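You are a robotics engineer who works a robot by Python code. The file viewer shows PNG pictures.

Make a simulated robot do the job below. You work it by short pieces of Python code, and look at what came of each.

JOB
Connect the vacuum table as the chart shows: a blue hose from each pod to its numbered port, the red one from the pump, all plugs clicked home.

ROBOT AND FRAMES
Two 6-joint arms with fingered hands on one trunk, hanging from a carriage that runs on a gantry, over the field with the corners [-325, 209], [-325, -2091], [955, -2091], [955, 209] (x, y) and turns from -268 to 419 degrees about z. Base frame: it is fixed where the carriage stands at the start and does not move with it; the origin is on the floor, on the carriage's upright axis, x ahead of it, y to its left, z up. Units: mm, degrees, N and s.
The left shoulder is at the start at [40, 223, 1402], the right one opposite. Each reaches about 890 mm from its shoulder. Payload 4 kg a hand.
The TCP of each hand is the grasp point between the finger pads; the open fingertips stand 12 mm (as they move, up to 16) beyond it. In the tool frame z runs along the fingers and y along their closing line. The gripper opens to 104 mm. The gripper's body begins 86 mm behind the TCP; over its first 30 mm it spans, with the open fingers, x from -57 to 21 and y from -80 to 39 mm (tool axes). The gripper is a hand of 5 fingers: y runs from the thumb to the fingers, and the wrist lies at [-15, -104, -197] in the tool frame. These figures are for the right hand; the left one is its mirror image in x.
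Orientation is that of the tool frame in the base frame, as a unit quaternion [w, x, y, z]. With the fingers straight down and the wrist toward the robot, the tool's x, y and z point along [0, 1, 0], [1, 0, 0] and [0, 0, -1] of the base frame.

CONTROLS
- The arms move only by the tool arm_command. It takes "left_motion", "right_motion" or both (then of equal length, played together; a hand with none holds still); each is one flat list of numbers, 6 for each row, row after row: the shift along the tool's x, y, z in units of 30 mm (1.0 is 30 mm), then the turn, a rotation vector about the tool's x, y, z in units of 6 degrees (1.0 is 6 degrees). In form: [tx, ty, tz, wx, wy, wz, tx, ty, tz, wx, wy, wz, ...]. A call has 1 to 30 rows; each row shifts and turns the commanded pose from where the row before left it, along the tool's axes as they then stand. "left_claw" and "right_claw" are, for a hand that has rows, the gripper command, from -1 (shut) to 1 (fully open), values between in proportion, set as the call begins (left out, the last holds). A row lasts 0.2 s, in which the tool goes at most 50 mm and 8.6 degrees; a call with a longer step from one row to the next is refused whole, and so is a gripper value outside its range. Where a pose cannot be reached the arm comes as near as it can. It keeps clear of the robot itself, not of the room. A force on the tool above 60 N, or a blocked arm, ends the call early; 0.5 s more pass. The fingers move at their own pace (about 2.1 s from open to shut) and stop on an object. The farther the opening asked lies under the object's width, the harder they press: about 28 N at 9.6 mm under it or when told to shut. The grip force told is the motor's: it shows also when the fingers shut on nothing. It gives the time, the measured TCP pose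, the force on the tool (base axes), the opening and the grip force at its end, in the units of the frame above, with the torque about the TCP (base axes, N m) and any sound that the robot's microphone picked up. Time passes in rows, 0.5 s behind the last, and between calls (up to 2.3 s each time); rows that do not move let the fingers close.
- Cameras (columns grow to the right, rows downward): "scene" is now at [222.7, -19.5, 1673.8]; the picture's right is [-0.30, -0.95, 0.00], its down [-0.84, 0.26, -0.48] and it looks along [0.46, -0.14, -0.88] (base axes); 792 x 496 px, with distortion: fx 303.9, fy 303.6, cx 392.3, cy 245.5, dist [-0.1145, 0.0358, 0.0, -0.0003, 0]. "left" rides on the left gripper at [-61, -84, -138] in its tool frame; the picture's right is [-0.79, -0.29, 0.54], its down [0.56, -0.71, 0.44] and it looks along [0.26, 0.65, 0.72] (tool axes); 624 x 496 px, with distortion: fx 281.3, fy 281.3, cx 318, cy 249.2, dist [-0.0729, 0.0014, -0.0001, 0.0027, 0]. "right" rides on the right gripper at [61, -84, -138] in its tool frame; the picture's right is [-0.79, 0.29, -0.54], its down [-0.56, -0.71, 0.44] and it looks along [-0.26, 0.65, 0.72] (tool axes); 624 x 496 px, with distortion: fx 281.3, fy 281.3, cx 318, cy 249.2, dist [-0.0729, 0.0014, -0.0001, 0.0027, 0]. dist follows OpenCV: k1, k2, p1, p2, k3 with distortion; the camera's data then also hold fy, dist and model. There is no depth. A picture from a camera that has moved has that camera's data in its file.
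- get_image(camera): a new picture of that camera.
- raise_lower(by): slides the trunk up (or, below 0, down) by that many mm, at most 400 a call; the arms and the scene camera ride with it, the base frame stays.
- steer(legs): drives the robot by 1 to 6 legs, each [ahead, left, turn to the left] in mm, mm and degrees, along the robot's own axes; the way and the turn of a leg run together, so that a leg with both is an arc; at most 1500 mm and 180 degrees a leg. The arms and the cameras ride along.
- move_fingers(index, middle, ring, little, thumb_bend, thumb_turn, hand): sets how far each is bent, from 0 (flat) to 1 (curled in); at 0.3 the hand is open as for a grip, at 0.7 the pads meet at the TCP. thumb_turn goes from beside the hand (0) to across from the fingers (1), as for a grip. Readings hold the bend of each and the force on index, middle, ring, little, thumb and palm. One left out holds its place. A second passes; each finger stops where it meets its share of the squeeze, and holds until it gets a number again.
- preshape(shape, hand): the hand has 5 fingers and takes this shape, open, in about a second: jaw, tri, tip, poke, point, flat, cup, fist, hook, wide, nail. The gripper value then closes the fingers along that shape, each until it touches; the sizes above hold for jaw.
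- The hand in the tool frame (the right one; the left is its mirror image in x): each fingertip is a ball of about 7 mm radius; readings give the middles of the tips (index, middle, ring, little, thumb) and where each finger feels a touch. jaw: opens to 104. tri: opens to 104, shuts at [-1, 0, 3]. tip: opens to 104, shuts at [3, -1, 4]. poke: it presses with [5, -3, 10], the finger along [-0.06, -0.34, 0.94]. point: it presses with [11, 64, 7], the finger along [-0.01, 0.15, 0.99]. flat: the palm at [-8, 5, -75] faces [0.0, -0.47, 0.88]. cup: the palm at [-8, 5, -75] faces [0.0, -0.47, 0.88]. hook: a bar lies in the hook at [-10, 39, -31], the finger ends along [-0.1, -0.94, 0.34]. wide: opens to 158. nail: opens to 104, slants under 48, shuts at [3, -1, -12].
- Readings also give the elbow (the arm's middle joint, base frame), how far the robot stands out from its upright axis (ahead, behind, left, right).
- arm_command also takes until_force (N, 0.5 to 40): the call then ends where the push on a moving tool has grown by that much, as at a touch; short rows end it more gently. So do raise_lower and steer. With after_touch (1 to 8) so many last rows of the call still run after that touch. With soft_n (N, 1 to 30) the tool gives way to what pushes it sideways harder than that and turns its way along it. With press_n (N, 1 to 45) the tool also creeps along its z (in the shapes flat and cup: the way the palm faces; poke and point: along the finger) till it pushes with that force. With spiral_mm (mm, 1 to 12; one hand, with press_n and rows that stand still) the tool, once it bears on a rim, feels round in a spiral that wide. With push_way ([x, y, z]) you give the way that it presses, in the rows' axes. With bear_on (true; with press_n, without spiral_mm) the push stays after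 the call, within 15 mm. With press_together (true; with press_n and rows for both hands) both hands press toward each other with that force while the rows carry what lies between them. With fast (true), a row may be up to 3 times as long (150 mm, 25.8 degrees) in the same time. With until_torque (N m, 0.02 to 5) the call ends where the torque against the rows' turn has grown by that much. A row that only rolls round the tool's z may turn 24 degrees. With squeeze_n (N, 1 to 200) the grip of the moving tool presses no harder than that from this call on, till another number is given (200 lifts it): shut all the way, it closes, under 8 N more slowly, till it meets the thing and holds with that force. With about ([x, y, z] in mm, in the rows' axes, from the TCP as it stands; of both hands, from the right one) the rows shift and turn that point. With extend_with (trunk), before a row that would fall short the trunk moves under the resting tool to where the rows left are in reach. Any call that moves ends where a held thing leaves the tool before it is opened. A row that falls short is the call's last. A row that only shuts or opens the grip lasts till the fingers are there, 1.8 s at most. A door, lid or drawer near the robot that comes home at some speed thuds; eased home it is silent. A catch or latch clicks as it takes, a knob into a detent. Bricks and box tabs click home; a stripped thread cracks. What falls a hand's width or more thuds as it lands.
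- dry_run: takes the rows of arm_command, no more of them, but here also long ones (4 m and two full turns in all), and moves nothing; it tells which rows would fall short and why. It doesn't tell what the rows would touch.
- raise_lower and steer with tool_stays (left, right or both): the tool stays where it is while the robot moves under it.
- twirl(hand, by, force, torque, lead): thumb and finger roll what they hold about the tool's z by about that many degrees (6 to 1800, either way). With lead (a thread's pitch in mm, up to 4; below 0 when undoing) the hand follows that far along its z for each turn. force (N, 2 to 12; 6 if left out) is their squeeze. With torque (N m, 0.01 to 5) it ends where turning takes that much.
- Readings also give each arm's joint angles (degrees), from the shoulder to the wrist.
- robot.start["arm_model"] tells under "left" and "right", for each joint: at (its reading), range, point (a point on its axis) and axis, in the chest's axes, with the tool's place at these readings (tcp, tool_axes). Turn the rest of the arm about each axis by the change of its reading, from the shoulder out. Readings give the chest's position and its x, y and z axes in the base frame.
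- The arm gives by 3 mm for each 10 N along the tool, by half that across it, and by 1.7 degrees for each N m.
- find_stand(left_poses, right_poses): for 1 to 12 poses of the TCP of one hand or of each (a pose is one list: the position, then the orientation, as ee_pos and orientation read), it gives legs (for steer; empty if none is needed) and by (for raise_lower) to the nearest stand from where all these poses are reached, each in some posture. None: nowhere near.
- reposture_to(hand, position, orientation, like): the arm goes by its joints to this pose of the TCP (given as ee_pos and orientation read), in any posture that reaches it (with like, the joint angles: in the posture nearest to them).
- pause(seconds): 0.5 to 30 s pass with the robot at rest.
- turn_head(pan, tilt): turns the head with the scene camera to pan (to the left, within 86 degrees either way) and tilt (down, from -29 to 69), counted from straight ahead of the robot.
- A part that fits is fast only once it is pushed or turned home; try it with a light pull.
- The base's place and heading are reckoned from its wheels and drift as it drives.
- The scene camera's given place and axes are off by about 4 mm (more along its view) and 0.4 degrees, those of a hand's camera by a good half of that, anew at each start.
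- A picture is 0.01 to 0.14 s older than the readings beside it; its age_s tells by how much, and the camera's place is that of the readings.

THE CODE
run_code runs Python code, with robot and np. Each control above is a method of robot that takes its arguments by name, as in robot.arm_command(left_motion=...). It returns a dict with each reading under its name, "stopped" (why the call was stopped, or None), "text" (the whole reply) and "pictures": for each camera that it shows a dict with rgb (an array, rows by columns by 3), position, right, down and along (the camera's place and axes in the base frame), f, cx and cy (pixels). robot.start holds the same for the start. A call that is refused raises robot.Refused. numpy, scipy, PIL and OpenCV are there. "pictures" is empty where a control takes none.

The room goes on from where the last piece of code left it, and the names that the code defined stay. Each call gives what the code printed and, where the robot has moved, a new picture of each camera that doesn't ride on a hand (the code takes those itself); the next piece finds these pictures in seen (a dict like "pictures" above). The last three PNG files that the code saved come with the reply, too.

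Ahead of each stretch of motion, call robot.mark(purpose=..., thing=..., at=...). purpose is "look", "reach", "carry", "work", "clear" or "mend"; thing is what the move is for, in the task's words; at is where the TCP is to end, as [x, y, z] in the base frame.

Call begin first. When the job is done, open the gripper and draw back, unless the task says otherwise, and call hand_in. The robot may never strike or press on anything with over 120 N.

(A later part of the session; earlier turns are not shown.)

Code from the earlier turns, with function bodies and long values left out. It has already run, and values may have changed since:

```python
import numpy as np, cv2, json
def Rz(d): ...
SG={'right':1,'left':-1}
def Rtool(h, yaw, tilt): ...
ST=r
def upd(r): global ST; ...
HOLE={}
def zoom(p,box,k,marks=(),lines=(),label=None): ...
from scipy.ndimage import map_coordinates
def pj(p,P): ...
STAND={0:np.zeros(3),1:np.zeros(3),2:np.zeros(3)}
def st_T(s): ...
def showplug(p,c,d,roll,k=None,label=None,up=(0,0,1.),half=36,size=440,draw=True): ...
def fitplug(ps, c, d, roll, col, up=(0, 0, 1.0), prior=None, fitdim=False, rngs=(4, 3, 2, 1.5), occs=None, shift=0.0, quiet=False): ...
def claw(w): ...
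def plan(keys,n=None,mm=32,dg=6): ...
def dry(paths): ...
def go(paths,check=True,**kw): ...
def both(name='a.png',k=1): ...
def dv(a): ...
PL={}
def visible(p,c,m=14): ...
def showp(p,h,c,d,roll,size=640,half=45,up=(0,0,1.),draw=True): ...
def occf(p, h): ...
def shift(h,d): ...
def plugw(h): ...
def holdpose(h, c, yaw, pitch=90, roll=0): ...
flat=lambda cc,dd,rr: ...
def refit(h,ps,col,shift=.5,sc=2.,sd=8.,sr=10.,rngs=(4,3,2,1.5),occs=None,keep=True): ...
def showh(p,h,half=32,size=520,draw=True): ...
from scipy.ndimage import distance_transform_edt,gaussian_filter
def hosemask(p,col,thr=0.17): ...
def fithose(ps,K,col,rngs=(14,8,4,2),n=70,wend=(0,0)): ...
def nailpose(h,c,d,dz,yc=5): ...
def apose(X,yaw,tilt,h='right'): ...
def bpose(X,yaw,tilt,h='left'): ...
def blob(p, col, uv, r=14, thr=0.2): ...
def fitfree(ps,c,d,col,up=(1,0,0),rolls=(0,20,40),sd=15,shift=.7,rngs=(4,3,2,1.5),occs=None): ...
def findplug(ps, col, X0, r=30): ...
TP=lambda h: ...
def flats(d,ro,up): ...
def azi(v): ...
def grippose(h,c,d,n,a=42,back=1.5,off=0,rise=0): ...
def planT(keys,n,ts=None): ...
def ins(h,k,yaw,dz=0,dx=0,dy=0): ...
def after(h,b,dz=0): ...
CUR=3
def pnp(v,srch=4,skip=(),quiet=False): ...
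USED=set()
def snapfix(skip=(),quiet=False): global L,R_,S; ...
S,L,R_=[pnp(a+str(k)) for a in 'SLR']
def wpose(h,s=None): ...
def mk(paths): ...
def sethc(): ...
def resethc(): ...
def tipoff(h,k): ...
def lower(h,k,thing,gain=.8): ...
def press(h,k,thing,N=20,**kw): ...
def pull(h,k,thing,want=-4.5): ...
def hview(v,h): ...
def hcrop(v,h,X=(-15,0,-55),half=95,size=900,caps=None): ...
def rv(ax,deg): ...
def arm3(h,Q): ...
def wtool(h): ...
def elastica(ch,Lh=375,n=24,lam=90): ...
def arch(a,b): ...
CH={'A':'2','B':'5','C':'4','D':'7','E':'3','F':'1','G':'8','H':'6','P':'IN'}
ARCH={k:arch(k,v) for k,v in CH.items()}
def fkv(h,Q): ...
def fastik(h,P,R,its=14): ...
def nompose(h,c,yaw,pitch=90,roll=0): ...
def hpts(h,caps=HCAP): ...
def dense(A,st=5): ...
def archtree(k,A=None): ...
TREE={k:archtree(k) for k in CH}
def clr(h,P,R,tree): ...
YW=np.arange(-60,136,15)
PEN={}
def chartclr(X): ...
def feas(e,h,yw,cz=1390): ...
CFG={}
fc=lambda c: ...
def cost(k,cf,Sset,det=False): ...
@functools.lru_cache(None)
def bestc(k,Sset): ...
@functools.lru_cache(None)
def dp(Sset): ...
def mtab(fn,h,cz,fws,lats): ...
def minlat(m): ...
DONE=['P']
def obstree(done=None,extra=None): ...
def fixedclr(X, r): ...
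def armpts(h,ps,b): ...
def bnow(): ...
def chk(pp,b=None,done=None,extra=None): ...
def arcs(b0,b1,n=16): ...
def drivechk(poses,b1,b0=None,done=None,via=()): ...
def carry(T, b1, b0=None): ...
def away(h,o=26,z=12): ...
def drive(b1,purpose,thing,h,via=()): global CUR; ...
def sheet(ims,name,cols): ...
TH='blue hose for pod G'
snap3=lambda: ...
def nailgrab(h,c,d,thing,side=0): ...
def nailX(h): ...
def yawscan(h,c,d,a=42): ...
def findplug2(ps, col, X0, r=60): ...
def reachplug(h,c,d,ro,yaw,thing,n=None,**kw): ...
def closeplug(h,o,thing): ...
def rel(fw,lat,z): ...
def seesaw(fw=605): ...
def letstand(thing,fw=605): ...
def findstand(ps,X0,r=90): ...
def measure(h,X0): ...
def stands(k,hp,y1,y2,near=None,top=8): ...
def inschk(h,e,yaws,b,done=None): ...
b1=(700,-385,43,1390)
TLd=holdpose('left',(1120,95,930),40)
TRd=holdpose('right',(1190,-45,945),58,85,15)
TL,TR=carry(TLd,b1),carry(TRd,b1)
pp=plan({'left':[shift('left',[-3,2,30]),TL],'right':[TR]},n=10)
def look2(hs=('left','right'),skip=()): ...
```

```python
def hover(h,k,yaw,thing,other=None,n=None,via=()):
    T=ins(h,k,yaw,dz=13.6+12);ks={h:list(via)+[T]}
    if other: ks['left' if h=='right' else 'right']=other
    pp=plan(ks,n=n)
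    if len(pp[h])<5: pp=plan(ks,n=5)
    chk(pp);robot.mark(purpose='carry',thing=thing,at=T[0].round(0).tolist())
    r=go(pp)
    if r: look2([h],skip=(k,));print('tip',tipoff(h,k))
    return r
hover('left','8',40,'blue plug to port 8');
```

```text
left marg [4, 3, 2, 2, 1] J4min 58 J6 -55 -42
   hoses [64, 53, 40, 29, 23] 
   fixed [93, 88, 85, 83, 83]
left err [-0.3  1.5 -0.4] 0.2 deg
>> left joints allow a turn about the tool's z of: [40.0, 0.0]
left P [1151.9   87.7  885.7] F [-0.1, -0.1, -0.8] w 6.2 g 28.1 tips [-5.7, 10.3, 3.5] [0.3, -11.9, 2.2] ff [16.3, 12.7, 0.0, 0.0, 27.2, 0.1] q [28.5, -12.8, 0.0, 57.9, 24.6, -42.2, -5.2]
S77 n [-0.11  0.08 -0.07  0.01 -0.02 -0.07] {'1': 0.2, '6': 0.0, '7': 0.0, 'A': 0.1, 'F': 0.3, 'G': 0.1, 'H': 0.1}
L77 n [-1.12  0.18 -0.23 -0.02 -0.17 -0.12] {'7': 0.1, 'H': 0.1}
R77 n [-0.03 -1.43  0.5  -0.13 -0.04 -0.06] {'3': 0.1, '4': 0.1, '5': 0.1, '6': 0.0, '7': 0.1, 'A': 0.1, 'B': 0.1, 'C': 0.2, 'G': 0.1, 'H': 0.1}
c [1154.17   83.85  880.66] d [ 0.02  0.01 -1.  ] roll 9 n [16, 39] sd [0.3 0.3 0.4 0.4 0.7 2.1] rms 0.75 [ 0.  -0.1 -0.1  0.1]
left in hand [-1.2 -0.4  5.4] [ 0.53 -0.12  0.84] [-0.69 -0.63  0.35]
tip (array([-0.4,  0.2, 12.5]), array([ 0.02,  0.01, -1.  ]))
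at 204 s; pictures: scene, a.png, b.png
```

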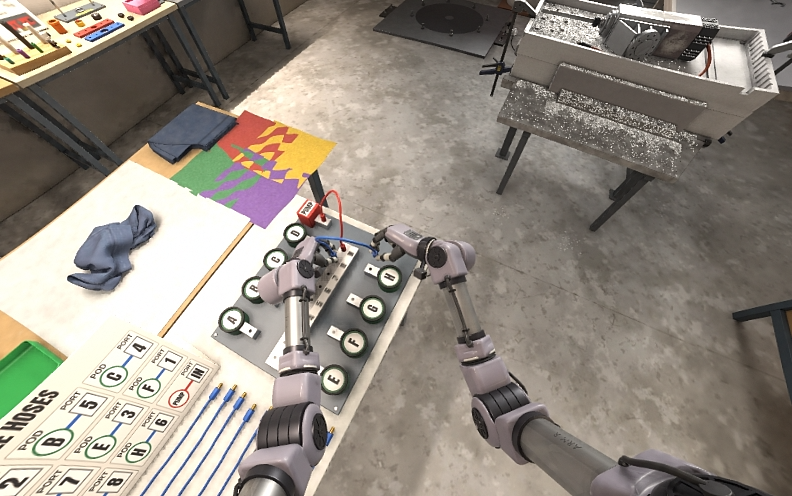

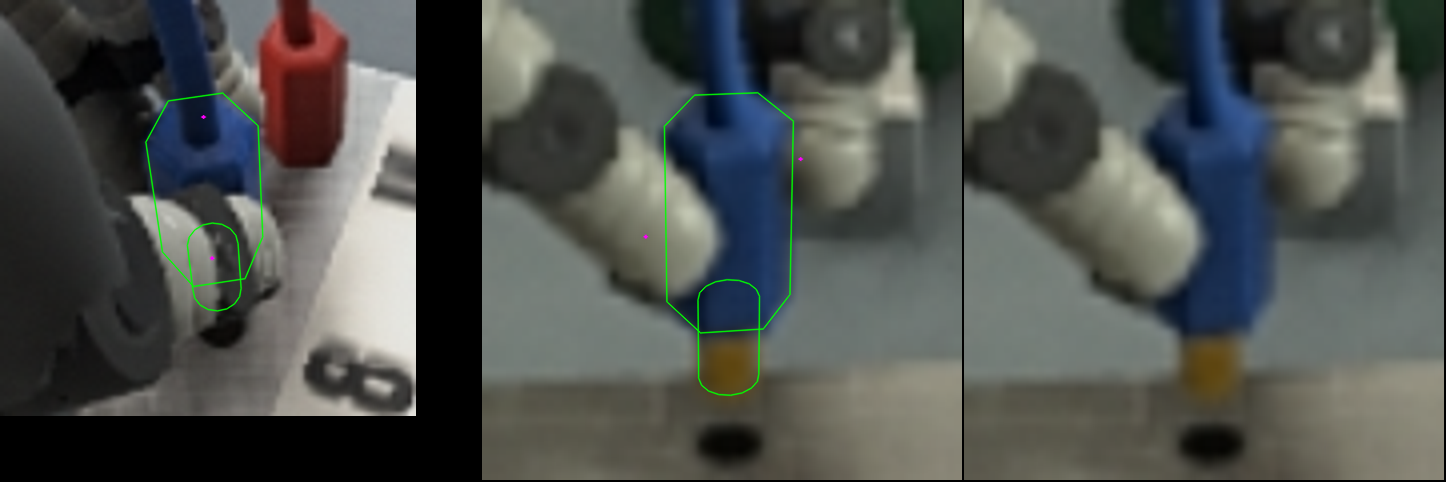

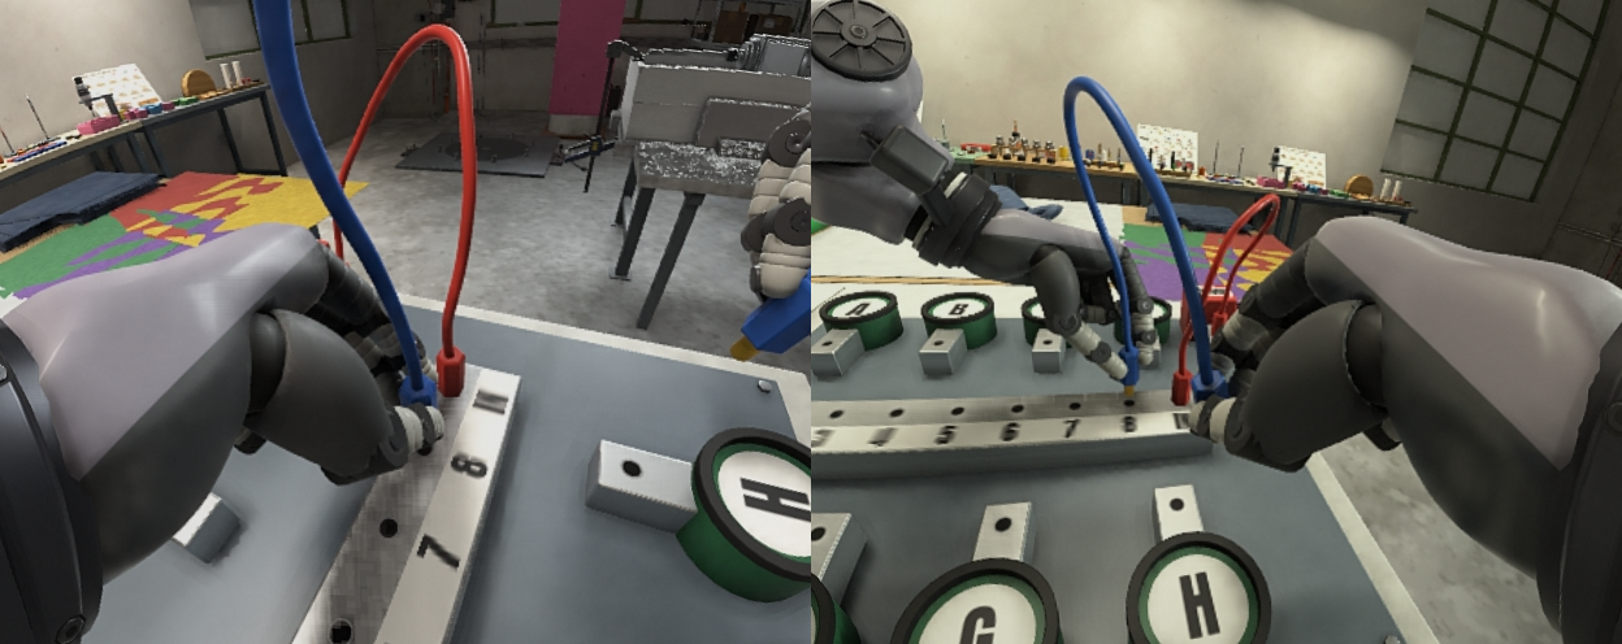

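```python
def pull(h,k,thing,N=20):
    P,R=wpose(h);A,_=st_T(STAND[CUR]);F=A@np.array(ST[h+'_contact_force']);dz=(max(F[2],N)+5)*0.28
    dl=np.r_[F[:2]*0.1,dz]
    robot.mark(purpose='work',thing='light pull on '+thing,at=(P+[0,0,2]).round(0).tolist())
    r=go({h:[(P+dl*t,R) for t in(.45,.8,1)]},check=False);print('tip',tipoff(h,k));return ST[h+'_contact_force'][2]
def plugin(h,k,th,N=20):
    z=lower(h,k,th);ok=False
    if z<-6:
        if press(h,k,th,N): print('pull',pull(h,k,th,N));USED.add(k);ok=True
    resethc();snapfix(skip=(k,),quiet=True);sethc();own,oth=(R_,L) if h=='right' else (L,R_)
    X=HOLE[k]+[0,0,14.2];dn=np.array([0,0,-1.])
    sheet([showplug(p,X,dn,0,up=(1,0,0),size=480,half=32,draw=dr) for p,dr in((own,False),(oth,True),(oth,False)) if visible(p,X,5)],'a.png',3);return ok
plugin('left','8','the blue plug in port 8')
```

```text
STOPPED: stopped in row 7 (left hand): the force on the tool changed by as much as was asked; the commanded pose now lies on the row's line, as far along as the tool got
left err [-0.4 -1.3  7.7] 0.3 deg
>> left joints allow a turn about the tool's z of: [30.0, -10.0]
>> stopped in row 7 (left hand): the force on the tool changed by as much as was asked; the commanded pose now lies on the row's line, as far along as the tool got
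left P [1152.1   85.6  864.8] F [0.4, -0.1, -1.2] w 6.5 g 28.7 tips [-5.7, 10.3, 3.5] [0.3, -11.9, 2.2] ff [16.9, 11.4, 0.1, 0.0, 27.3, 0.0] q [30.6, -12.2, 0.0, 51.3, 27.0, -38.8, -7.4]
tip (array([-0.3, -1.2, -7.3]), array([ 0.01,  0.01, -1.  ]))
heard snap
left P [1154.5   86.6  859.2] F [-7.6, -6.3, 18.4] w 7.1 g 28.2 tips [-5.7, 10.3, 3.5] [-0.9, -12.1, 0.9] ff [14.7, 10.5, 0.1, 0.0, 34.5, 0.1] q [31.5, -11.8, 0.0, 48.7, 29.2, -37.1, -9.2]
tip (array([  2.3,  -0.3, -12.9]), array([ 0.01,  0.  , -1.  ]))
>> heard: snap
left err [-0.5 -0.2 -5.4] 0.4 deg
>> left joints allow a turn about the tool's z of: [30.0, -10.0]
left P [1153.2   85.8  860.8] F [-0.7, 1.2, 2.0] w 6.3 g 27.7 tips [-6.0, 11.8, 5.1] [0.1, -12.1, 2.0] ff [15.1, 13.2, 0.1, 0.0, 26.9, 0.0] q [30.8, -12.1, 0.0, 50.0, 28.0, -37.7, -8.4]
tip (array([  0.9,  -0.9, -11.4]), array([ 0.01,  0.01, -1.  ]))
pull 2.0
at 208 s; pictures: scene, a.png
```

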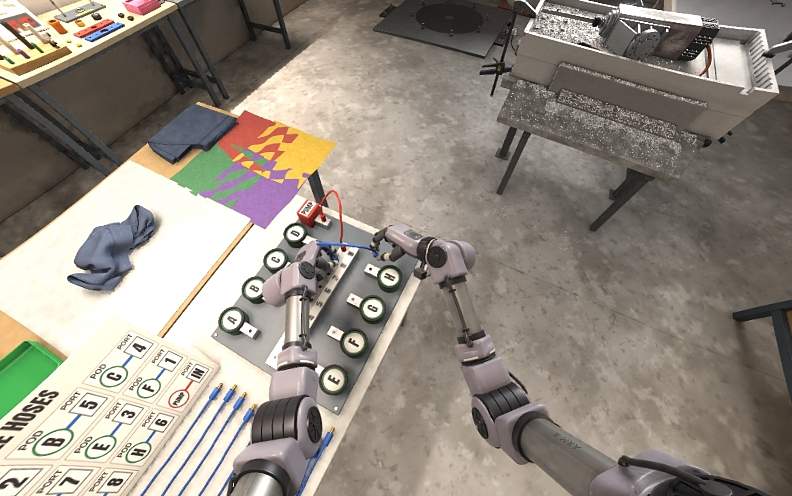

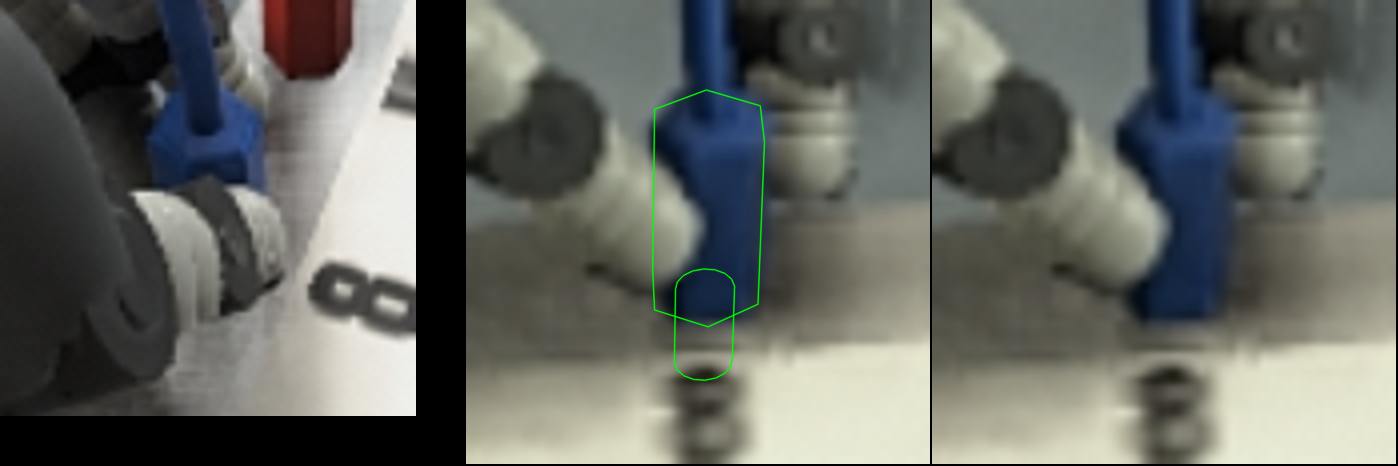

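```python
def pull(h,k,thing,N=20):
    P,R=wpose(h);A,_=st_T(STAND[CUR]);F=A@np.array(ST[h+'_contact_force']);dz=9.0
    dl=np.r_[F[:2]*0.1,dz]
    robot.mark(purpose='work',thing='light pull on '+thing,at=(P+[0,0,2]).round(0).tolist())
    r=go({h:[(P+dl*t,R) for t in(.45,.8,1)]},check=False);f=ST[h+'_contact_force'][2]
    if f>-1.5: f=pullmore(h)
    print('tip',tipoff(h,k));return f
def pullmore(h):
    P,R=wpose(h);f=ST[h+'_contact_force'][2];go({h:[(P+[0,0,min(3,(f+4)*.35)],R)]},check=False);return ST[h+'_contact_force'][2]
print(pullmore('left'))
def swap(h1,keys1,h2,k2,yaw2,via2=(),n=12,lag=2,extra=None):
    a=plan({h1:keys1},n=n)[h1];T=ins(h2,k2,yaw2,dz=13.6+12);b=plan({h2:list(via2)+[T]},n=n-lag)[h2]
    pp={h1:[wpose(h1)]*2+a,h2:[wpose(h2)]*(2+lag)+b};chk(pp,extra=extra);return pp
inschk('right','G',range(75,96,5),bnow())
kL=[away('left'),nompose('left',(1085,135,900),35),nompose('left',(1015,125,905),30,90,10)]
pp=swap('left',kL,'right','G',85,[holdpose('right',(1125,-35,915),72,90,5)]);print(dry(pp))
```

```text
left err [-0.4 -0.3 -1.8] 0.1 deg
>> left joints allow a turn about the tool's z of: [30.0, -10.0]
left P [1154.2   85.3  861.2] F [0.2, 1.5, 0.5] w 6.2 g 28.3 tips [-6.0, 11.8, 5.1] [0.1, -12.1, 2.0] ff [15.2, 13.8, 0.0, 0.1, 25.6, 0.0] q [30.7, -12.1, 0.0, 50.3, 27.8, -37.9, -8.3]
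0.5
right G [(75, 'm1', 'J4 65', 'h88', 'f7'), (80, 'm3', 'J4 60', 'h82', 'f7'), (85, 'm5', 'J4 53', 'h75', 'f8'), (90, 'm6', 'J4 45', 'h68', 'f8'), (95, 'm8', 'J4 33', 'h62', 'f8')]
left marg [3, 3, 4, 4, 5, 8, 10, 12, 13, 14, 15, 16, 17, 18] J4min 50 J6 -57 -38
   hoses [15, 15, 20, 29, 41, 58, 77, 96, 111, 126, 140, 153, 163, 170] 
   fixed [70, 70, 66, 61, 55, 50, 49, 52, 55, 60, 66, 64, 64, 64]
right marg [7, 7, 7, 7, 7, 8, 8, 8, 8, 7, 7, 6, 6, 5] J4min 63 J6 -78 -57
   hoses [94, 94, 94, 94, 94, 95, 92, 90, 87, 88, 89, 83, 78, 75] 
   fixed [84, 84, 84, 84, 83, 80, 76, 71, 66, 58, 47, 38, 31, 27]
   hands [114, 114, 120, 131, 138, 146, 152, 154, 153, 148, 140, 132, 125, 119]
(True, ['every row is in reach'])
at 208 s; pictures: scene
```

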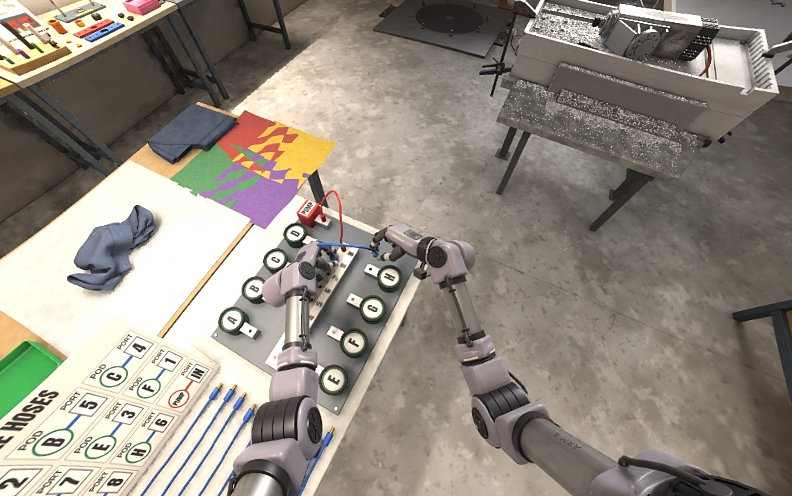

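```python
P,R=wpose('left');go({'left':[(P+[0,0,2.2],R)]},check=False)
if ST['left_contact_force'][2]<-2.5:
    kL[0]=away('left')
    pp=swap('left',kL,'right','G',82,[holdpose('right',(1125,-35,915),72,90,5)])
    robot.mark(purpose='carry',thing='blue plug to pod G',at=pp['right'][-1][0].round(0).tolist())
    r=go(pp,left_claw=claw(26))
    if r: look2(['right'],skip=('G',));print(tipoff('right','G'))
```

```text
left err [-0.4 -2.1 -1.5] 0.4 deg
>> left joints allow a turn about the tool's z of: [30.0, -10.0]
left P [1153.8   83.2  861.8] F [2.9, 3.8, -4.9] w 5.4 g 28.2 tips [-6.0, 11.8, 5.1] [0.1, -12.1, 2.0] ff [15.2, 14.4, 0.1, 0.1, 23.0, 0.0] q [30.3, -12.2, 0.0, 51.1, 27.2, -38.2, -8.0]
left marg [3, 3, 3, 4, 5, 7, 10, 12, 13, 14, 15, 16, 17, 18] J4min 51 J6 -57 -38
   hoses [15, 15, 20, 29, 41, 57, 77, 96, 111, 126, 140, 153, 163, 170] 
   fixed [73, 73, 69, 63, 57, 51, 50, 52, 55, 60, 66, 64, 64, 64]
right marg [7, 7, 7, 7, 8, 8, 8, 8, 8, 7, 6, 5, 5, 4] J4min 66 J6 -76 -57
   hoses [93, 93, 93, 93, 94, 94, 92, 89, 87, 88, 90, 85, 82, 79] 
   fixed [84, 84, 84, 84, 83, 80, 76, 71, 66, 58, 47, 38, 31, 27]
   hands [113, 113, 120, 130, 137, 145, 151, 154, 153, 148, 141, 133, 125, 120]
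left err [-0.3  0.1 -0.8] 0.1 deg
right err [-0.5 -0.8 -0.9] 0.3 deg
>> left joints allow a turn about the tool's z of: [50.0, -160.0]
>> right joints allow a turn about the tool's z of: [10.0, -30.0]
left P [1011.3  126.4  909.2] F [-0.3, 0.0, 0.0] w 25.9 g 0.1 tips [-7.0, 19.4, 3.7] [-0.3, -20.5, 2.8] ff [0.1, 0.0, 0.0, 0.1, 0.1, 0.0] q [15.2, 7.2, 0.0, 81.7, 57.4, -57.5, -18.7]
right P [1077.   -22.6  887.6] F [0.0, -0.2, -0.2] w 4.7 g 28.0 tips [5.7, 10.9, 4.3] [1.1, -12.1, 2.7] ff [15.5, 11.6, 0.0, 0.0, 26.9, 0.0] q [24.1, -8.7, 0.0, 66.2, 48.8, -76.2, -29.9]
S79 n [-0.25  0.22  0.47  0.03 -0.03 -0.19] {'1': 0.1, '2': 0.1, '3': 0.0, '4': 0.1, '5': 0.1, '6': 0.1, '7': 2.2, 'A': 2.9, 'C': 0.1, 'D': 0.2}
L79 n [-0.62 -0.45 -2.45 -0.11 -0.25  0.09] {'4': 0.3, '5': 0.1, '6': 0.1, '7': 0.1, 'B': 0.9, 'F': 0.3}
R79 n [-0.75 -0.88 -0.83 -0.05  0.03 -0.08] {'1': 0.1, '2': 0.1, '3': 0.1, '4': 0.1, '5': 0.1, 'A': 0.1, 'B': 0.3, 'C': 0.0, 'E': 0.1, 'F': 0.2}
c [1073.17  -21.65  880.08] d [-0.02  0.01 -1.  ] roll 5 n [10, 60] sd [0.2 0.2 0.2 0.5 0.4 1.8] rms 0.69 [ 0.1 -0.1  0.1  0.1]
right in hand [-2.6  0.6  8.7] [-0.64 -0.1   0.77] [-0.03 -0.99 -0.16]
(array([-2.7, -1.5, 11.9]), array([-0.02,  0.01, -1.  ]))
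at 214 s; pictures: scene, a.png, b.png
```

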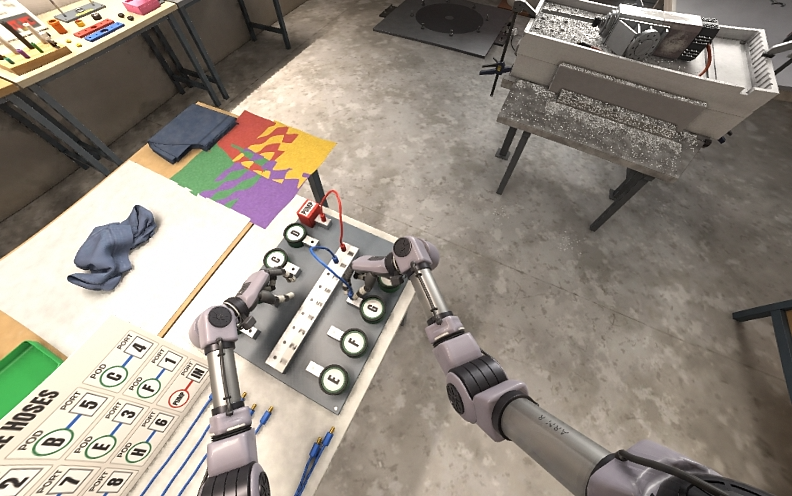

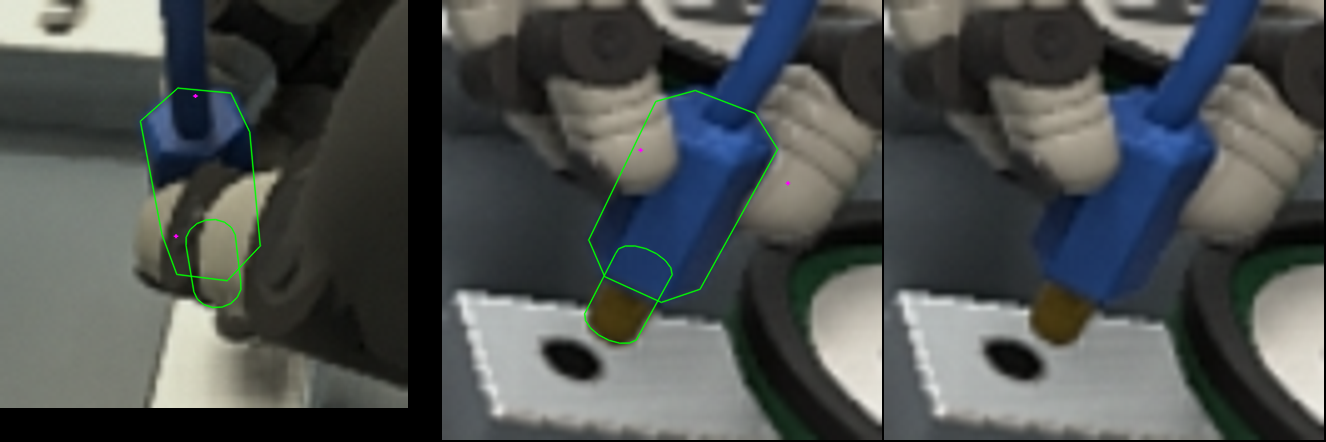

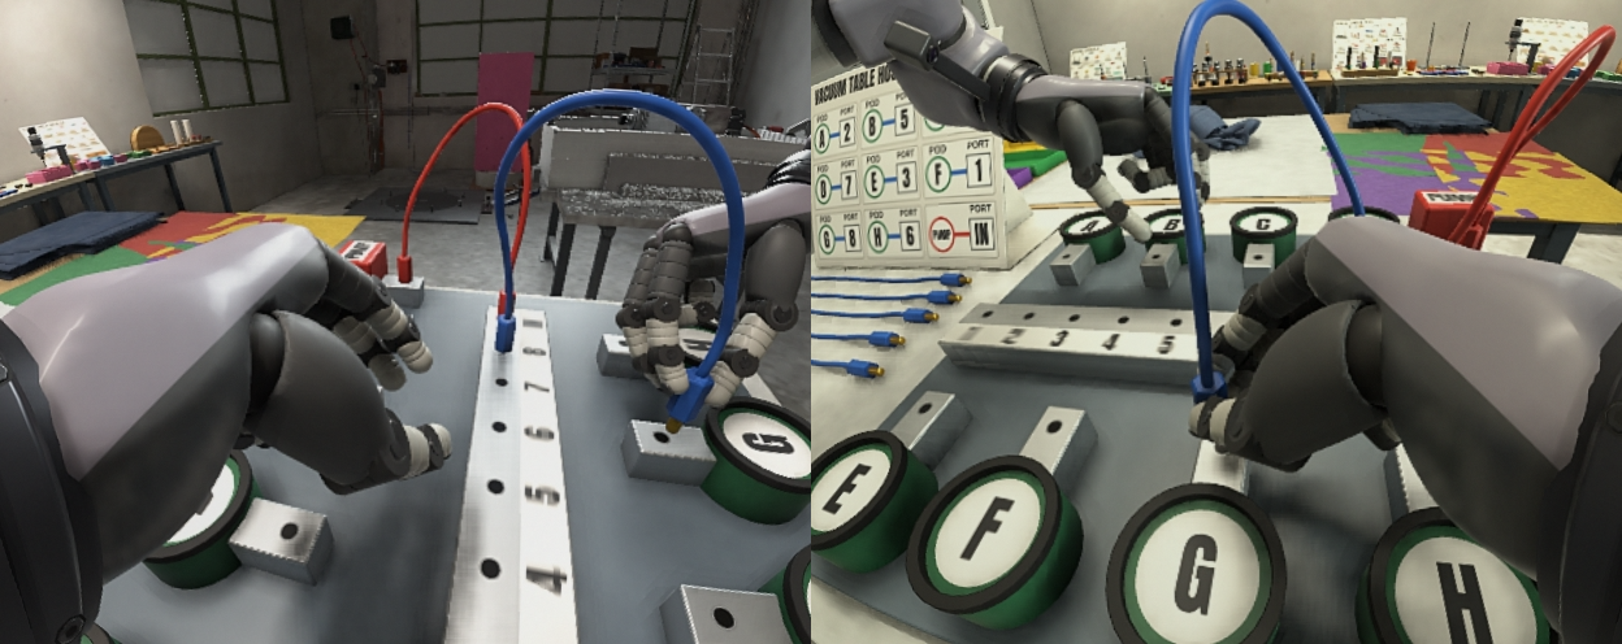

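```python
def pull(h,k,thing,N=20):
    P,R=wpose(h);A,_=st_T(STAND[CUR]);F=A@np.array(ST[h+'_contact_force']);dz=9.5
    dl=np.r_[F[:2]*0.08,dz]
    robot.mark(purpose='work',thing='light pull on '+thing,at=(P+[0,0,2]).round(0).tolist())
    r=go({h:[(P+dl*t,R) for t in(.45,.8,1)]},check=False);f=ST[h+'_contact_force'][2]
    if f>-2: f=pullmore(h)
    print('tip',tipoff(h,k));return f
def pullmore(h):
    P,R=wpose(h);f=ST[h+'_contact_force'][2];go({h:[(P+[0,0,min(3.5,(f+5)*.42)],R)]},check=False);return ST[h+'_contact_force'][2]
plugin('right','G','the blue plug in pod G')
def fitarch(k,ps,col='blue',lean=0,rngs=(25,14,8,4,2)):
    A=arch(k,CH[k]);u=A[-1]-A[0];nrm=np.array([-u[1],u[0],0])/np.linalg.norm(u[:2]);best=None
    Ms=[distance_transform_edt(~hosemask(p,col)) for p in ps]
    for ln in range(-100,101,5):
        hh=np.clip(A[:,2]-869,0,None)/150;B=A+np.outer(hh**1.6*ln,nrm);B[:,2]-=hh**1.6*ln**2/150*.55;B=dense(B);s=0
        for p,M in zip(ps,Ms):
            uv=pj(p,B);s+=np.minimum(map_coordinates(M,[uv[:,1],uv[:,0]],order=1,cval=8)*((B-p['position'])@p['R'][:,2])/p['f'],12).mean()
        if best is None or s<best[0]: best=(s,ln,B)
    print(k,'lean',best[1],'toward',round(azi(nrm)),'score',round(best[0]/len(ps),1));return best[2]
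B=fitarch('G',[L,R_,S])
sheet([zoom(L,(250,0,624,400),2,lines=[pj(L,B)]),zoom(R_,(200,0,574,400),2,lines=[pj(R_,B[:55])]),zoom(S,(280,200,400,330),6,lines=[pj(S,B)])],'b.png',3)
```

```text
STOPPED: stopped in row 7 (right hand): the force on the tool changed by as much as was asked; the commanded pose now lies on the row's line, as far along as the tool got
right err [ 1.  -1.3  5.7] 0.1 deg
>> right joints allow a turn about the tool's z of: [10.0, -20.0]
>> stopped in row 7 (right hand): the force on the tool changed by as much as was asked; the commanded pose now lies on the row's line, as far along as the tool got
right P [1079.7  -23.1  867.2] F [-0.4, -1.7, -0.9] w 4.6 g 28.0 tips [5.7, 10.9, 4.3] [-0.6, -12.6, 2.5] ff [14.9, 11.7, 0.0, 0.0, 26.6, 0.0] q [25.8, -8.5, 0.0, 60.5, 48.8, -73.2, -33.0]
tip (array([ 0.9, -1.2, -9.3]), array([-0.01,  0.  , -1.  ]))
heard snap
right P [1079.8  -21.5  862.5] F [-2.8, -4.6, 17.1] w 4.9 g 28.0 tips [5.7, 10.9, 4.3] [1.2, -12.7, 3.4] ff [15.1, 11.4, 0.0, 0.0, 31.7, 0.0] q [26.7, -8.2, 0.0, 57.6, 50.1, -72.2, -34.7]
tip (array([  0.9,   0.5, -13.9]), array([-0.01,  0.01, -1.  ]))
>> heard: snap
right err [-1.3 -0.8 -9.7] 0.7 deg
>> right joints allow a turn about the tool's z of: [10.0, -20.0]
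right P [1078.3  -22.7  862.3] F [0.6, -0.5, -3.8] w 4.7 g 28.2 tips [6.9, 11.8, 3.4] [-1.1, -10.3, 3.4] ff [13.9, 13.0, 0.1, 0.0, 26.0, 0.1] q [25.9, -8.5, 0.0, 59.5, 48.8, -72.7, -33.9]
tip (array([ -0.2,  -0.9, -14.1]), array([ 0.,  0., -1.]))
pull -3.8
G lean 25 toward 142 score 4.4
at 219 s; pictures: scene, a.png, b.png
```

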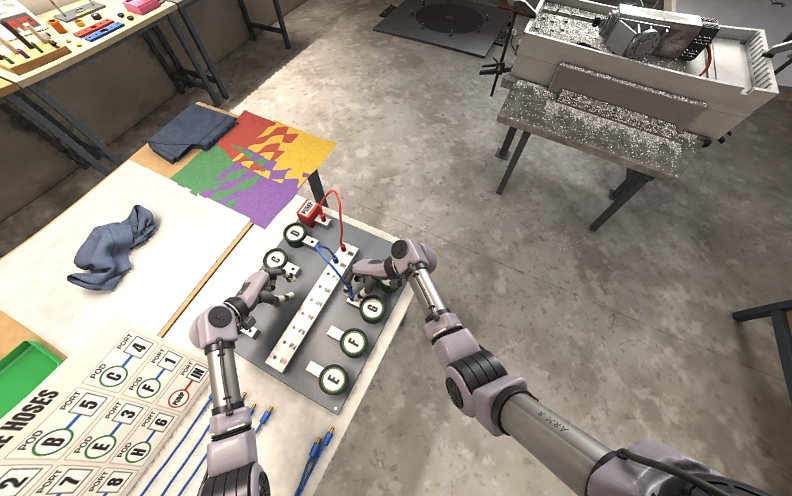

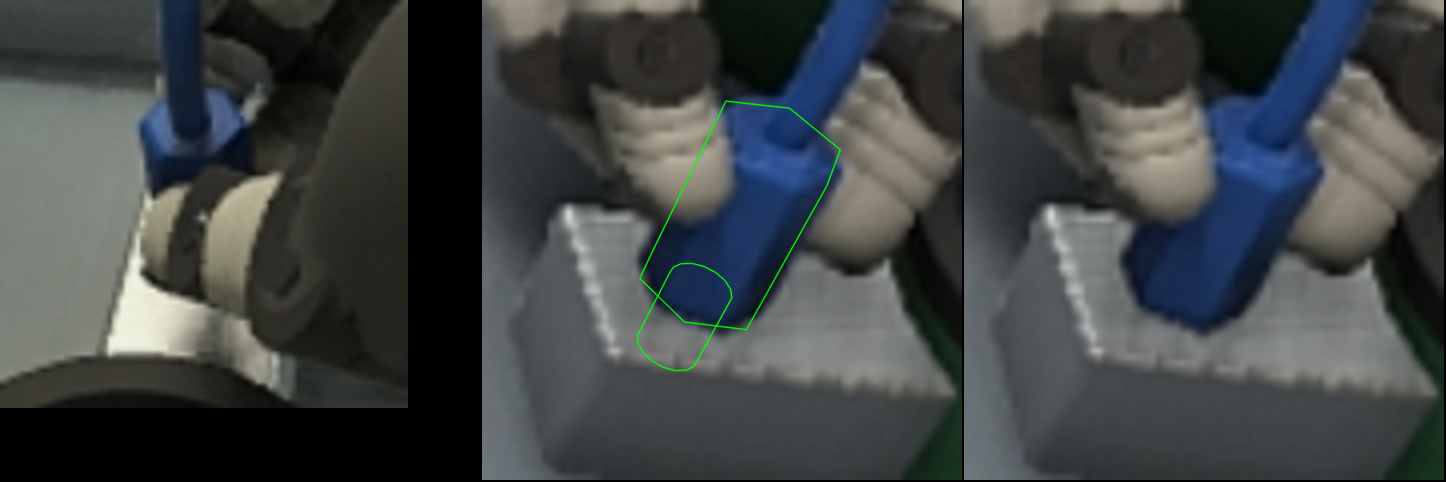

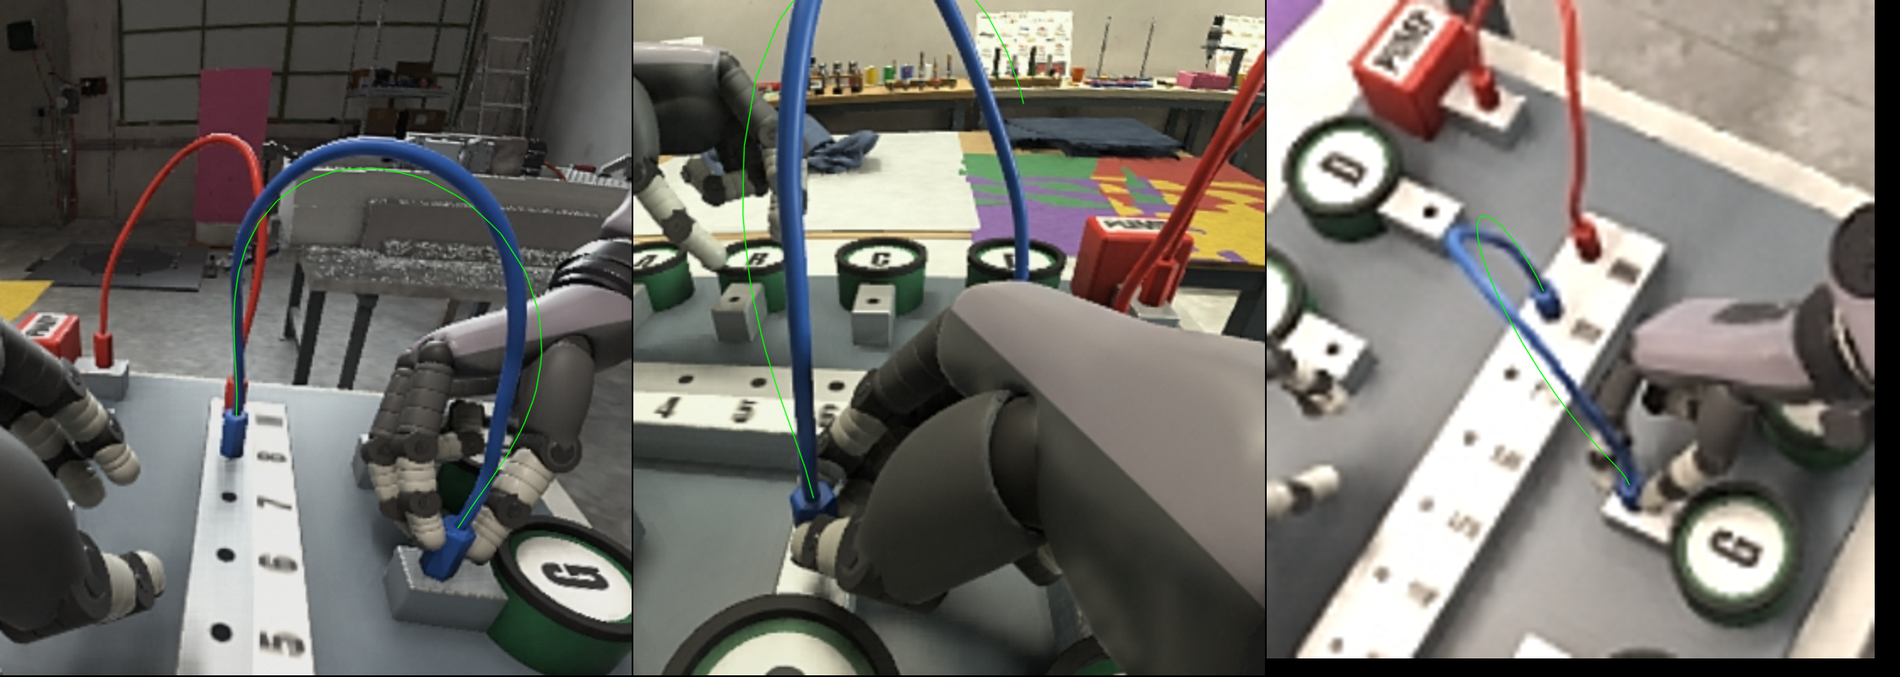

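```python
def fitarch2(k,ps,col='blue',B=None,n=9,show=True):
    B=fitarch(k,ps,col) if B is None else B
    B=np.vstack([B,HOLE[CH[k]]+[0,0,28.4]]);K0=B[np.linspace(0,len(B)-1,n).round().astype(int)]
    K,X=fithose(ps,K0,col,wend=(3,3),rngs=(30,20,12,6,3,2));print(K.round(0).tolist(),np.linalg.norm(np.diff(X,axis=0),axis=1).sum())
    return X
XG=fitarch2('G',[L,R_,S]);XP=fitarch2('P',[L,R_,S],'red')
sheet([zoom(L,(250,0,624,400),2,lines=[pj(L,XG),pj(L,XP)]),zoom(R_,(250,0,624,400),2,lines=[pj(R_,XG),pj(R_,XP)]),zoom(S,(280,180,400,310),6,lines=[pj(S,XG),pj(S,XP)])],'b.png',3)
```

```text
G lean 25 toward 142 score 4.4
[57, 41, 18]
[[1075.0, -20.0, 869.0], [1077.0, -20.0, 918.0], [1077.0, -9.0, 965.0], [1080.0, 13.0, 1006.0], [1093.0, 53.0, 1022.0], [1114.0, 86.0, 1000.0], [1135.0, 93.0, 960.0], [1151.0, 87.0, 916.0], [1155.0, 84.0, 869.0]] 378.81066741556634
P lean 45 toward -30 score 2.7
[44, 15, 59]
[[1265.0, 199.0, 869.0], [1272.0, 195.0, 917.0], [1281.0, 176.0, 960.0], [1283.0, 148.0, 998.0], [1263.0, 114.0, 1020.0], [1231.0, 88.0, 1002.0], [1211.0, 79.0, 962.0], [1201.0, 82.0, 916.0], [1200.0, 84.0, 869.0]] 378.7330817878509
at 219 s; pictures: b.png
```

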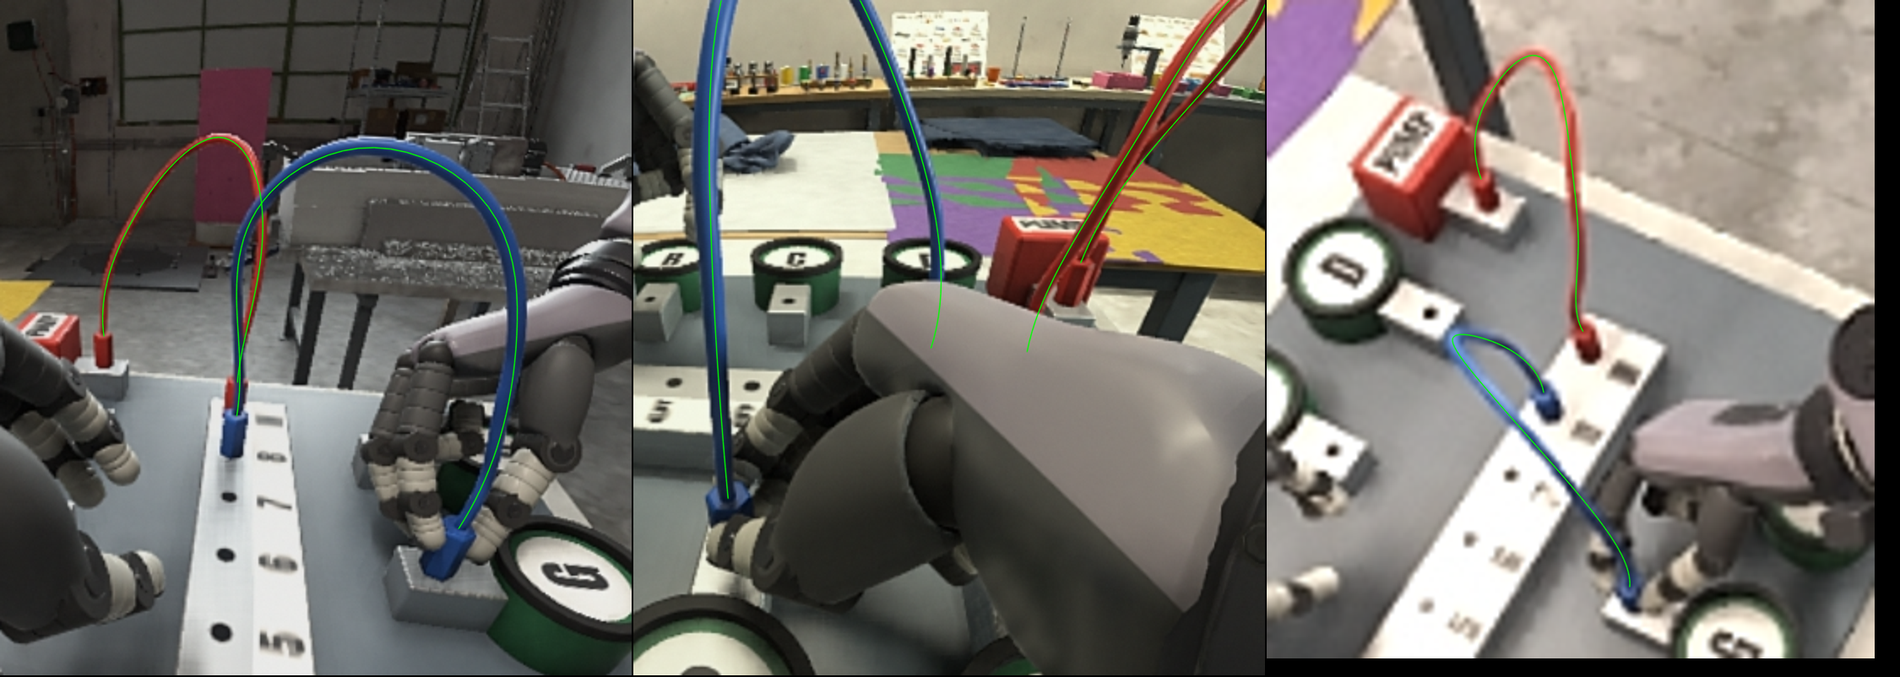

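```python
def setarch(k,X):
    ARCH[k]=X;TREE[k]=archtree(k)
    if k not in DONE: DONE.append(k)
setarch('G',XG);setarch('P',XP)
def replan(top=5):
    for k,v in CH.items():
        if k in DONE: continue
        for e in(k,v):
            for h in('left','right'):
                for yw in YW:
                    P,R=nompose(h,HOLE[e]+[0,0,14.2],yw);o=dv(yw-SG[h]*90);bk=dv(yw-SG[h]*135)
                    ps=[P,P+[0,0,28],P+o*22+[0,0,10]]
                    PEN[e,h,yw]={j:min(min(clr(h,p,R,TREE[j]) for p in ps),8+max(min(clr(h,P+o*22+w*z+[0,0,28],R,TREE[j]) for z in(40,90,140)) for w in(np.array([0,0,1.]),o,bk))) for j in CH if j!=k}
    bestc.cache_clear();dp.cache_clear();Sset=frozenset(DONE);c_,order=dp(Sset);print(round(c_,1),order,{k:round(bestc(k,Sset)[0]+dp(Sset|{k})[0],1) for k in order})
    for k in order:
        print(k,CH[k])
        for cf in sorted(CFG[k],key=lambda cf:cost(k,cf,Sset))[:top]: print('   ',cost(k,cf,Sset,True))
        Sset=Sset|{k};top=2
replan(8)
Sset=frozenset(DONE)
for h in('left','right'):
    for e in('7','D'): print(h,e,[(int(y),round(min(PEN[e,h,y][j] for j in Sset))) for y in YW])
```

```text
9.9 ('D', 'H', 'C', 'B', 'E', 'A', 'F') {'D': np.float64(9.9), 'H': np.float64(19.8), 'C': np.float64(23.5), 'B': np.float64(25.7), 'E': np.float64(27.7), 'A': np.float64(26.1), 'F': np.float64(32.4)}
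D 7
    (2.3, 'left', 45, -60, False, 26, 'clr', 38, 20, 'own', 13, 17, False)
    (2.8, 'left', -15, -60, False, -3, 'clr', 32, 20, 'own', 15, 17, True)
    (2.9, 'left', 0, -60, False, 4, 'clr', 41, 20, 'own', 14, 17, True)
    (2.9, 'left', -30, -60, False, -10, 'clr', 24, 20, 'own', 16, 17, True)
    (2.9, 'left', 15, -60, False, 11, 'clr', 49, 20, 'own', 13, 17, True)
    (2.9, 'left', 30, -60, False, 19, 'clr', 52, 20, 'own', 13, 17, True)
    (3.8, 'left', -45, -60, False, -18, 'clr', 12, 20, 'own', 18, 17, False)
    (4.7, 'left', 60, -60, False, 34, 'clr', 11, 20, 'own', 3, 17, False)
H 6
    (0.1, 'right', 60, 90, True, 27, 'clr', 69, 25, 'own', 18, 17, False)
    (0.1, 'right', 45, 75, True, 12, 'clr', 75, 23, 'own', 18, 18, False)
C 4
    (0.7, 'left', -30, 15, True, 36, 'clr', 44, 37, 'own', 17, 19, True)
    (0.7, 'left', -45, 30, True, 36, 'clr', 31, 17, 'own', 18, 19, False)
B 5
    (3.2, 'left', 15, 0, True, -18, 'clr', 69, 9, 'own', 18, 16, True)
    (3.2, 'left', 0, 0, True, -25, 'clr', 63, 9, 'own', 16, 16, True)
E 3
    (1.0, 'right', 45, 45, True, 77, 'clr', 104, 18, 'own', 17, 13, False)
    (1.1, 'right', 60, 45, True, 84, 'clr', 95, 18, 'own', 18, 13, False)
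A 2
    (2.6, 'left', 45, -45, False, -10, 'clr', 77, 18, 'own', 12, 13, False)
    (2.6, 'left', 60, -45, False, -3, 'clr', 79, 18, 'own', 11, 13, False)
F 1
    (0.1, 'right', 45, 75, True, 8, 'clr', 32, 23, 'own', 19, 22, False)
    (0.2, 'right', 45, 60, True, 1, 'clr', 32, 20, 'own', 19, 21, False)
left 7 [(-60, -10), (-45, -11), (-30, -11), (-15, -6), (0, 1), (15, 10), (30, 16), (45, 18), (60, 20), (75, 2), (90, -9), (105, 2), (120, -22), (135, -22)]
left D [(-60, 0), (-45, 12), (-30, 24), (-15, 32), (0, 41), (15, 49), (30, 52), (45, 38), (60, 11), (75, -11), (90, -24), (105, -44), (120, -32), (135, -18)]
right 7 [(-60, 20), (-45, 6), (-30, -13), (-15, -13), (0, -17), (15, -28), (30, -10), (45, -11), (60, -10), (75, -18), (90, -17), (105, -15), (120, -33), (135, -28)]
right D [(-60, 22), (-45, 2), (-30, -9), (-15, -17), (0, -34), (15, -35), (30, -24), (45, -33), (60, -29), (75, -16), (90, -24), (105, -30), (120, -25), (135, -20)]
at 219 s; pictures: none, as the robot has not moved
```

```python
b1=(535,-645,90,1390);c,d=PL['c2N'][:2]
TLp=nailpose('left',c,d,130);TRr=bpose((660,-150,915),95,38,'right')
kR=[away('right'),(wpose('right')[0]+[62,-45,45],Rtool('right',70,38)),carry(TRr,b1)]
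a=plan({'left':[carry(TLp,b1)],'right':kR},n=9)
pp={h:[wpose(h)]*2+a[h] for h in a}
chk(pp);drivechk({h:pp[h][-1] for h in pp},b1);print(dry(pp))
chk({'left':[nailpose('left',c,d,z) for z in(130,60,0)]},b1)
```

```text
left marg [18, 18, 18, 17, 16, 15, 14, 13, 11, 11, 10] J4min 82 J6 -71 -57
   hoses [107, 107, 109, 113, 119, 125, 132, 139, 143, 145, 146] 
   fixed [65, 65, 67, 70, 76, 72, 68, 65, 63, 63, 63]
right marg [5, 5, 6, 8, 8, 8, 8, 9, 9, 10, 10] J4min 59 J6 -76 -68
   hoses [-4, -4, -1, 12, 30, 51, 65, 80, 93, 104, 111] 
   fixed [7, 7, 10, 18, 30, 35, 40, 45, 48, 49, 51]
   hands [124, 124, 135, 153, 181, 218, 250, 278, 302, 310, 314]
drive x max 700 y max -383
left drive hoses [146, 192, 240, 288, 336, 383, 430, 476, 522, 567, 610, 652, 694, 735] 
   fixed [63, 67, 64, 82, 87, 100, 115, 132, 152, 175, 200, 228, 259, 293]
right drive hoses [111, 82, 61, 52, 55, 74, 89, 113, 144, 179, 215, 253, 291, 319] 
   fixed [51, 53, 49, 49, 49, 49, 49, 49, 49, 51, 63, 71, 93, 122]
(True, ['every row is in reach'])
left marg [10, 10, 10] J4min 64 J6 -71 -47
   hoses [735, 729, 723] 
   fixed [293, 264, 251]
at 219 s; pictures: scene
```

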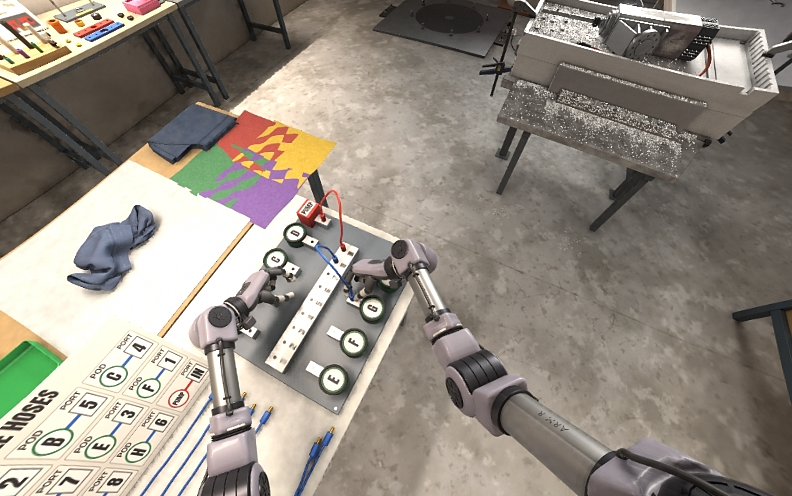

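```python
TH='blue hose for pod D'
robot.mark(purpose='clear',thing='blue plug in pod G',at=pp['right'][-1][0].round(0).tolist())
r=go(pp,right_claw=claw(23),check=False)
def topick(b1,key,thing,via=()):
    drive(b1,'reach',thing,'left',via);upd(robot.preshape(shape='nail',hand='left'));snapfix();snap3()
    c,d,ro=fitplug([L,R_],PL[key][0],PL[key][1],0,'blue',prior=flat,rngs=(5,3,2,1.5),shift=1.0,occs=[occf(L,'left'),occf(R_,'right')])
    c,d,ro=fitplug([L],c,d,0,'blue',prior=flat,rngs=(3,2,1.5),occs=[occf(L,'left')]);print(PL[key][0],PL[key][1])
    sheet([showp(L,'left',c,d,ro,size=500),L['rgb'],R_['rgb']],'a.png',3);return c,d,ro
c,d,ro=topick(b1,'c2N',TH)
```

```text
left err [ 1.1 -0.1  1.3] 0.2 deg
right err [1.7 0.1 1.3] 0.6 deg
>> left joints allow a turn about the tool's z of: [90.0, -40.0]
>> right joints allow a turn about the tool's z of: [30.0, -150.0]
left P [958.  183.4 926.8] F [0.7, 0.5, -1.1] w 25.9 g 0.0 tips [-7.0, 19.4, 3.7] [-0.3, -20.5, 2.8] ff [0.0, 0.0, 0.0, 0.0, 0.0, 0.0] q [18.0, -1.4, 0.0, 88.4, 8.2, -70.7, -15.2]
right P [1149.  -133.5  920.5] F [-0.4, -0.9, 0.1] w 24.8 g 0.1 tips [7.0, 18.7, 3.6] [-0.5, -18.7, 2.3] ff [0.0, 0.0, 0.0, 0.1, 0.0, 0.0] q [3.4, -0.7, 0.0, 101.8, 35.3, -68.0, 6.2]
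[ 530.8 -645.3   88.8 1390.9]
S81 n [ 0.06  0.12  0.02 -0.02  0.01 -0.03] {'1': 0.0, '2': 0.0, '3': 0.1, '4': 0.0, '5': 0.0, '6': 0.1, '7': 0.1, 'A': 0.0, 'B': 0.1, 'C': 0.1, 'D': 0.0, 'E': 0.1, 'F': 0.0, 'H': 0.1}
L81 no holes
R81 n [ 0.4  -0.26 -0.07  0.04  0.06 -0.05] {'A': 0.1, 'B': 0.1}
c [303.41 -71.74 807.35] d [-0.94  0.33 -0.  ] roll -3 n [70, 22] sd [0.9 0.7 0.6 0.2 0.5 1.5] rms 0.53 [-0.1  0.   0.5 -0.4]
c [303.31 -71.73 807.48] d [-0.94  0.33  0.  ] roll -3 n [70] sd [0.2 0.2 0.6 0.3 0.5 1.5] rms 0.56 
[303.56 -70.78 807.1 ] [-0.94  0.34  0.  ]
at 229 s; pictures: scene, a.png
```

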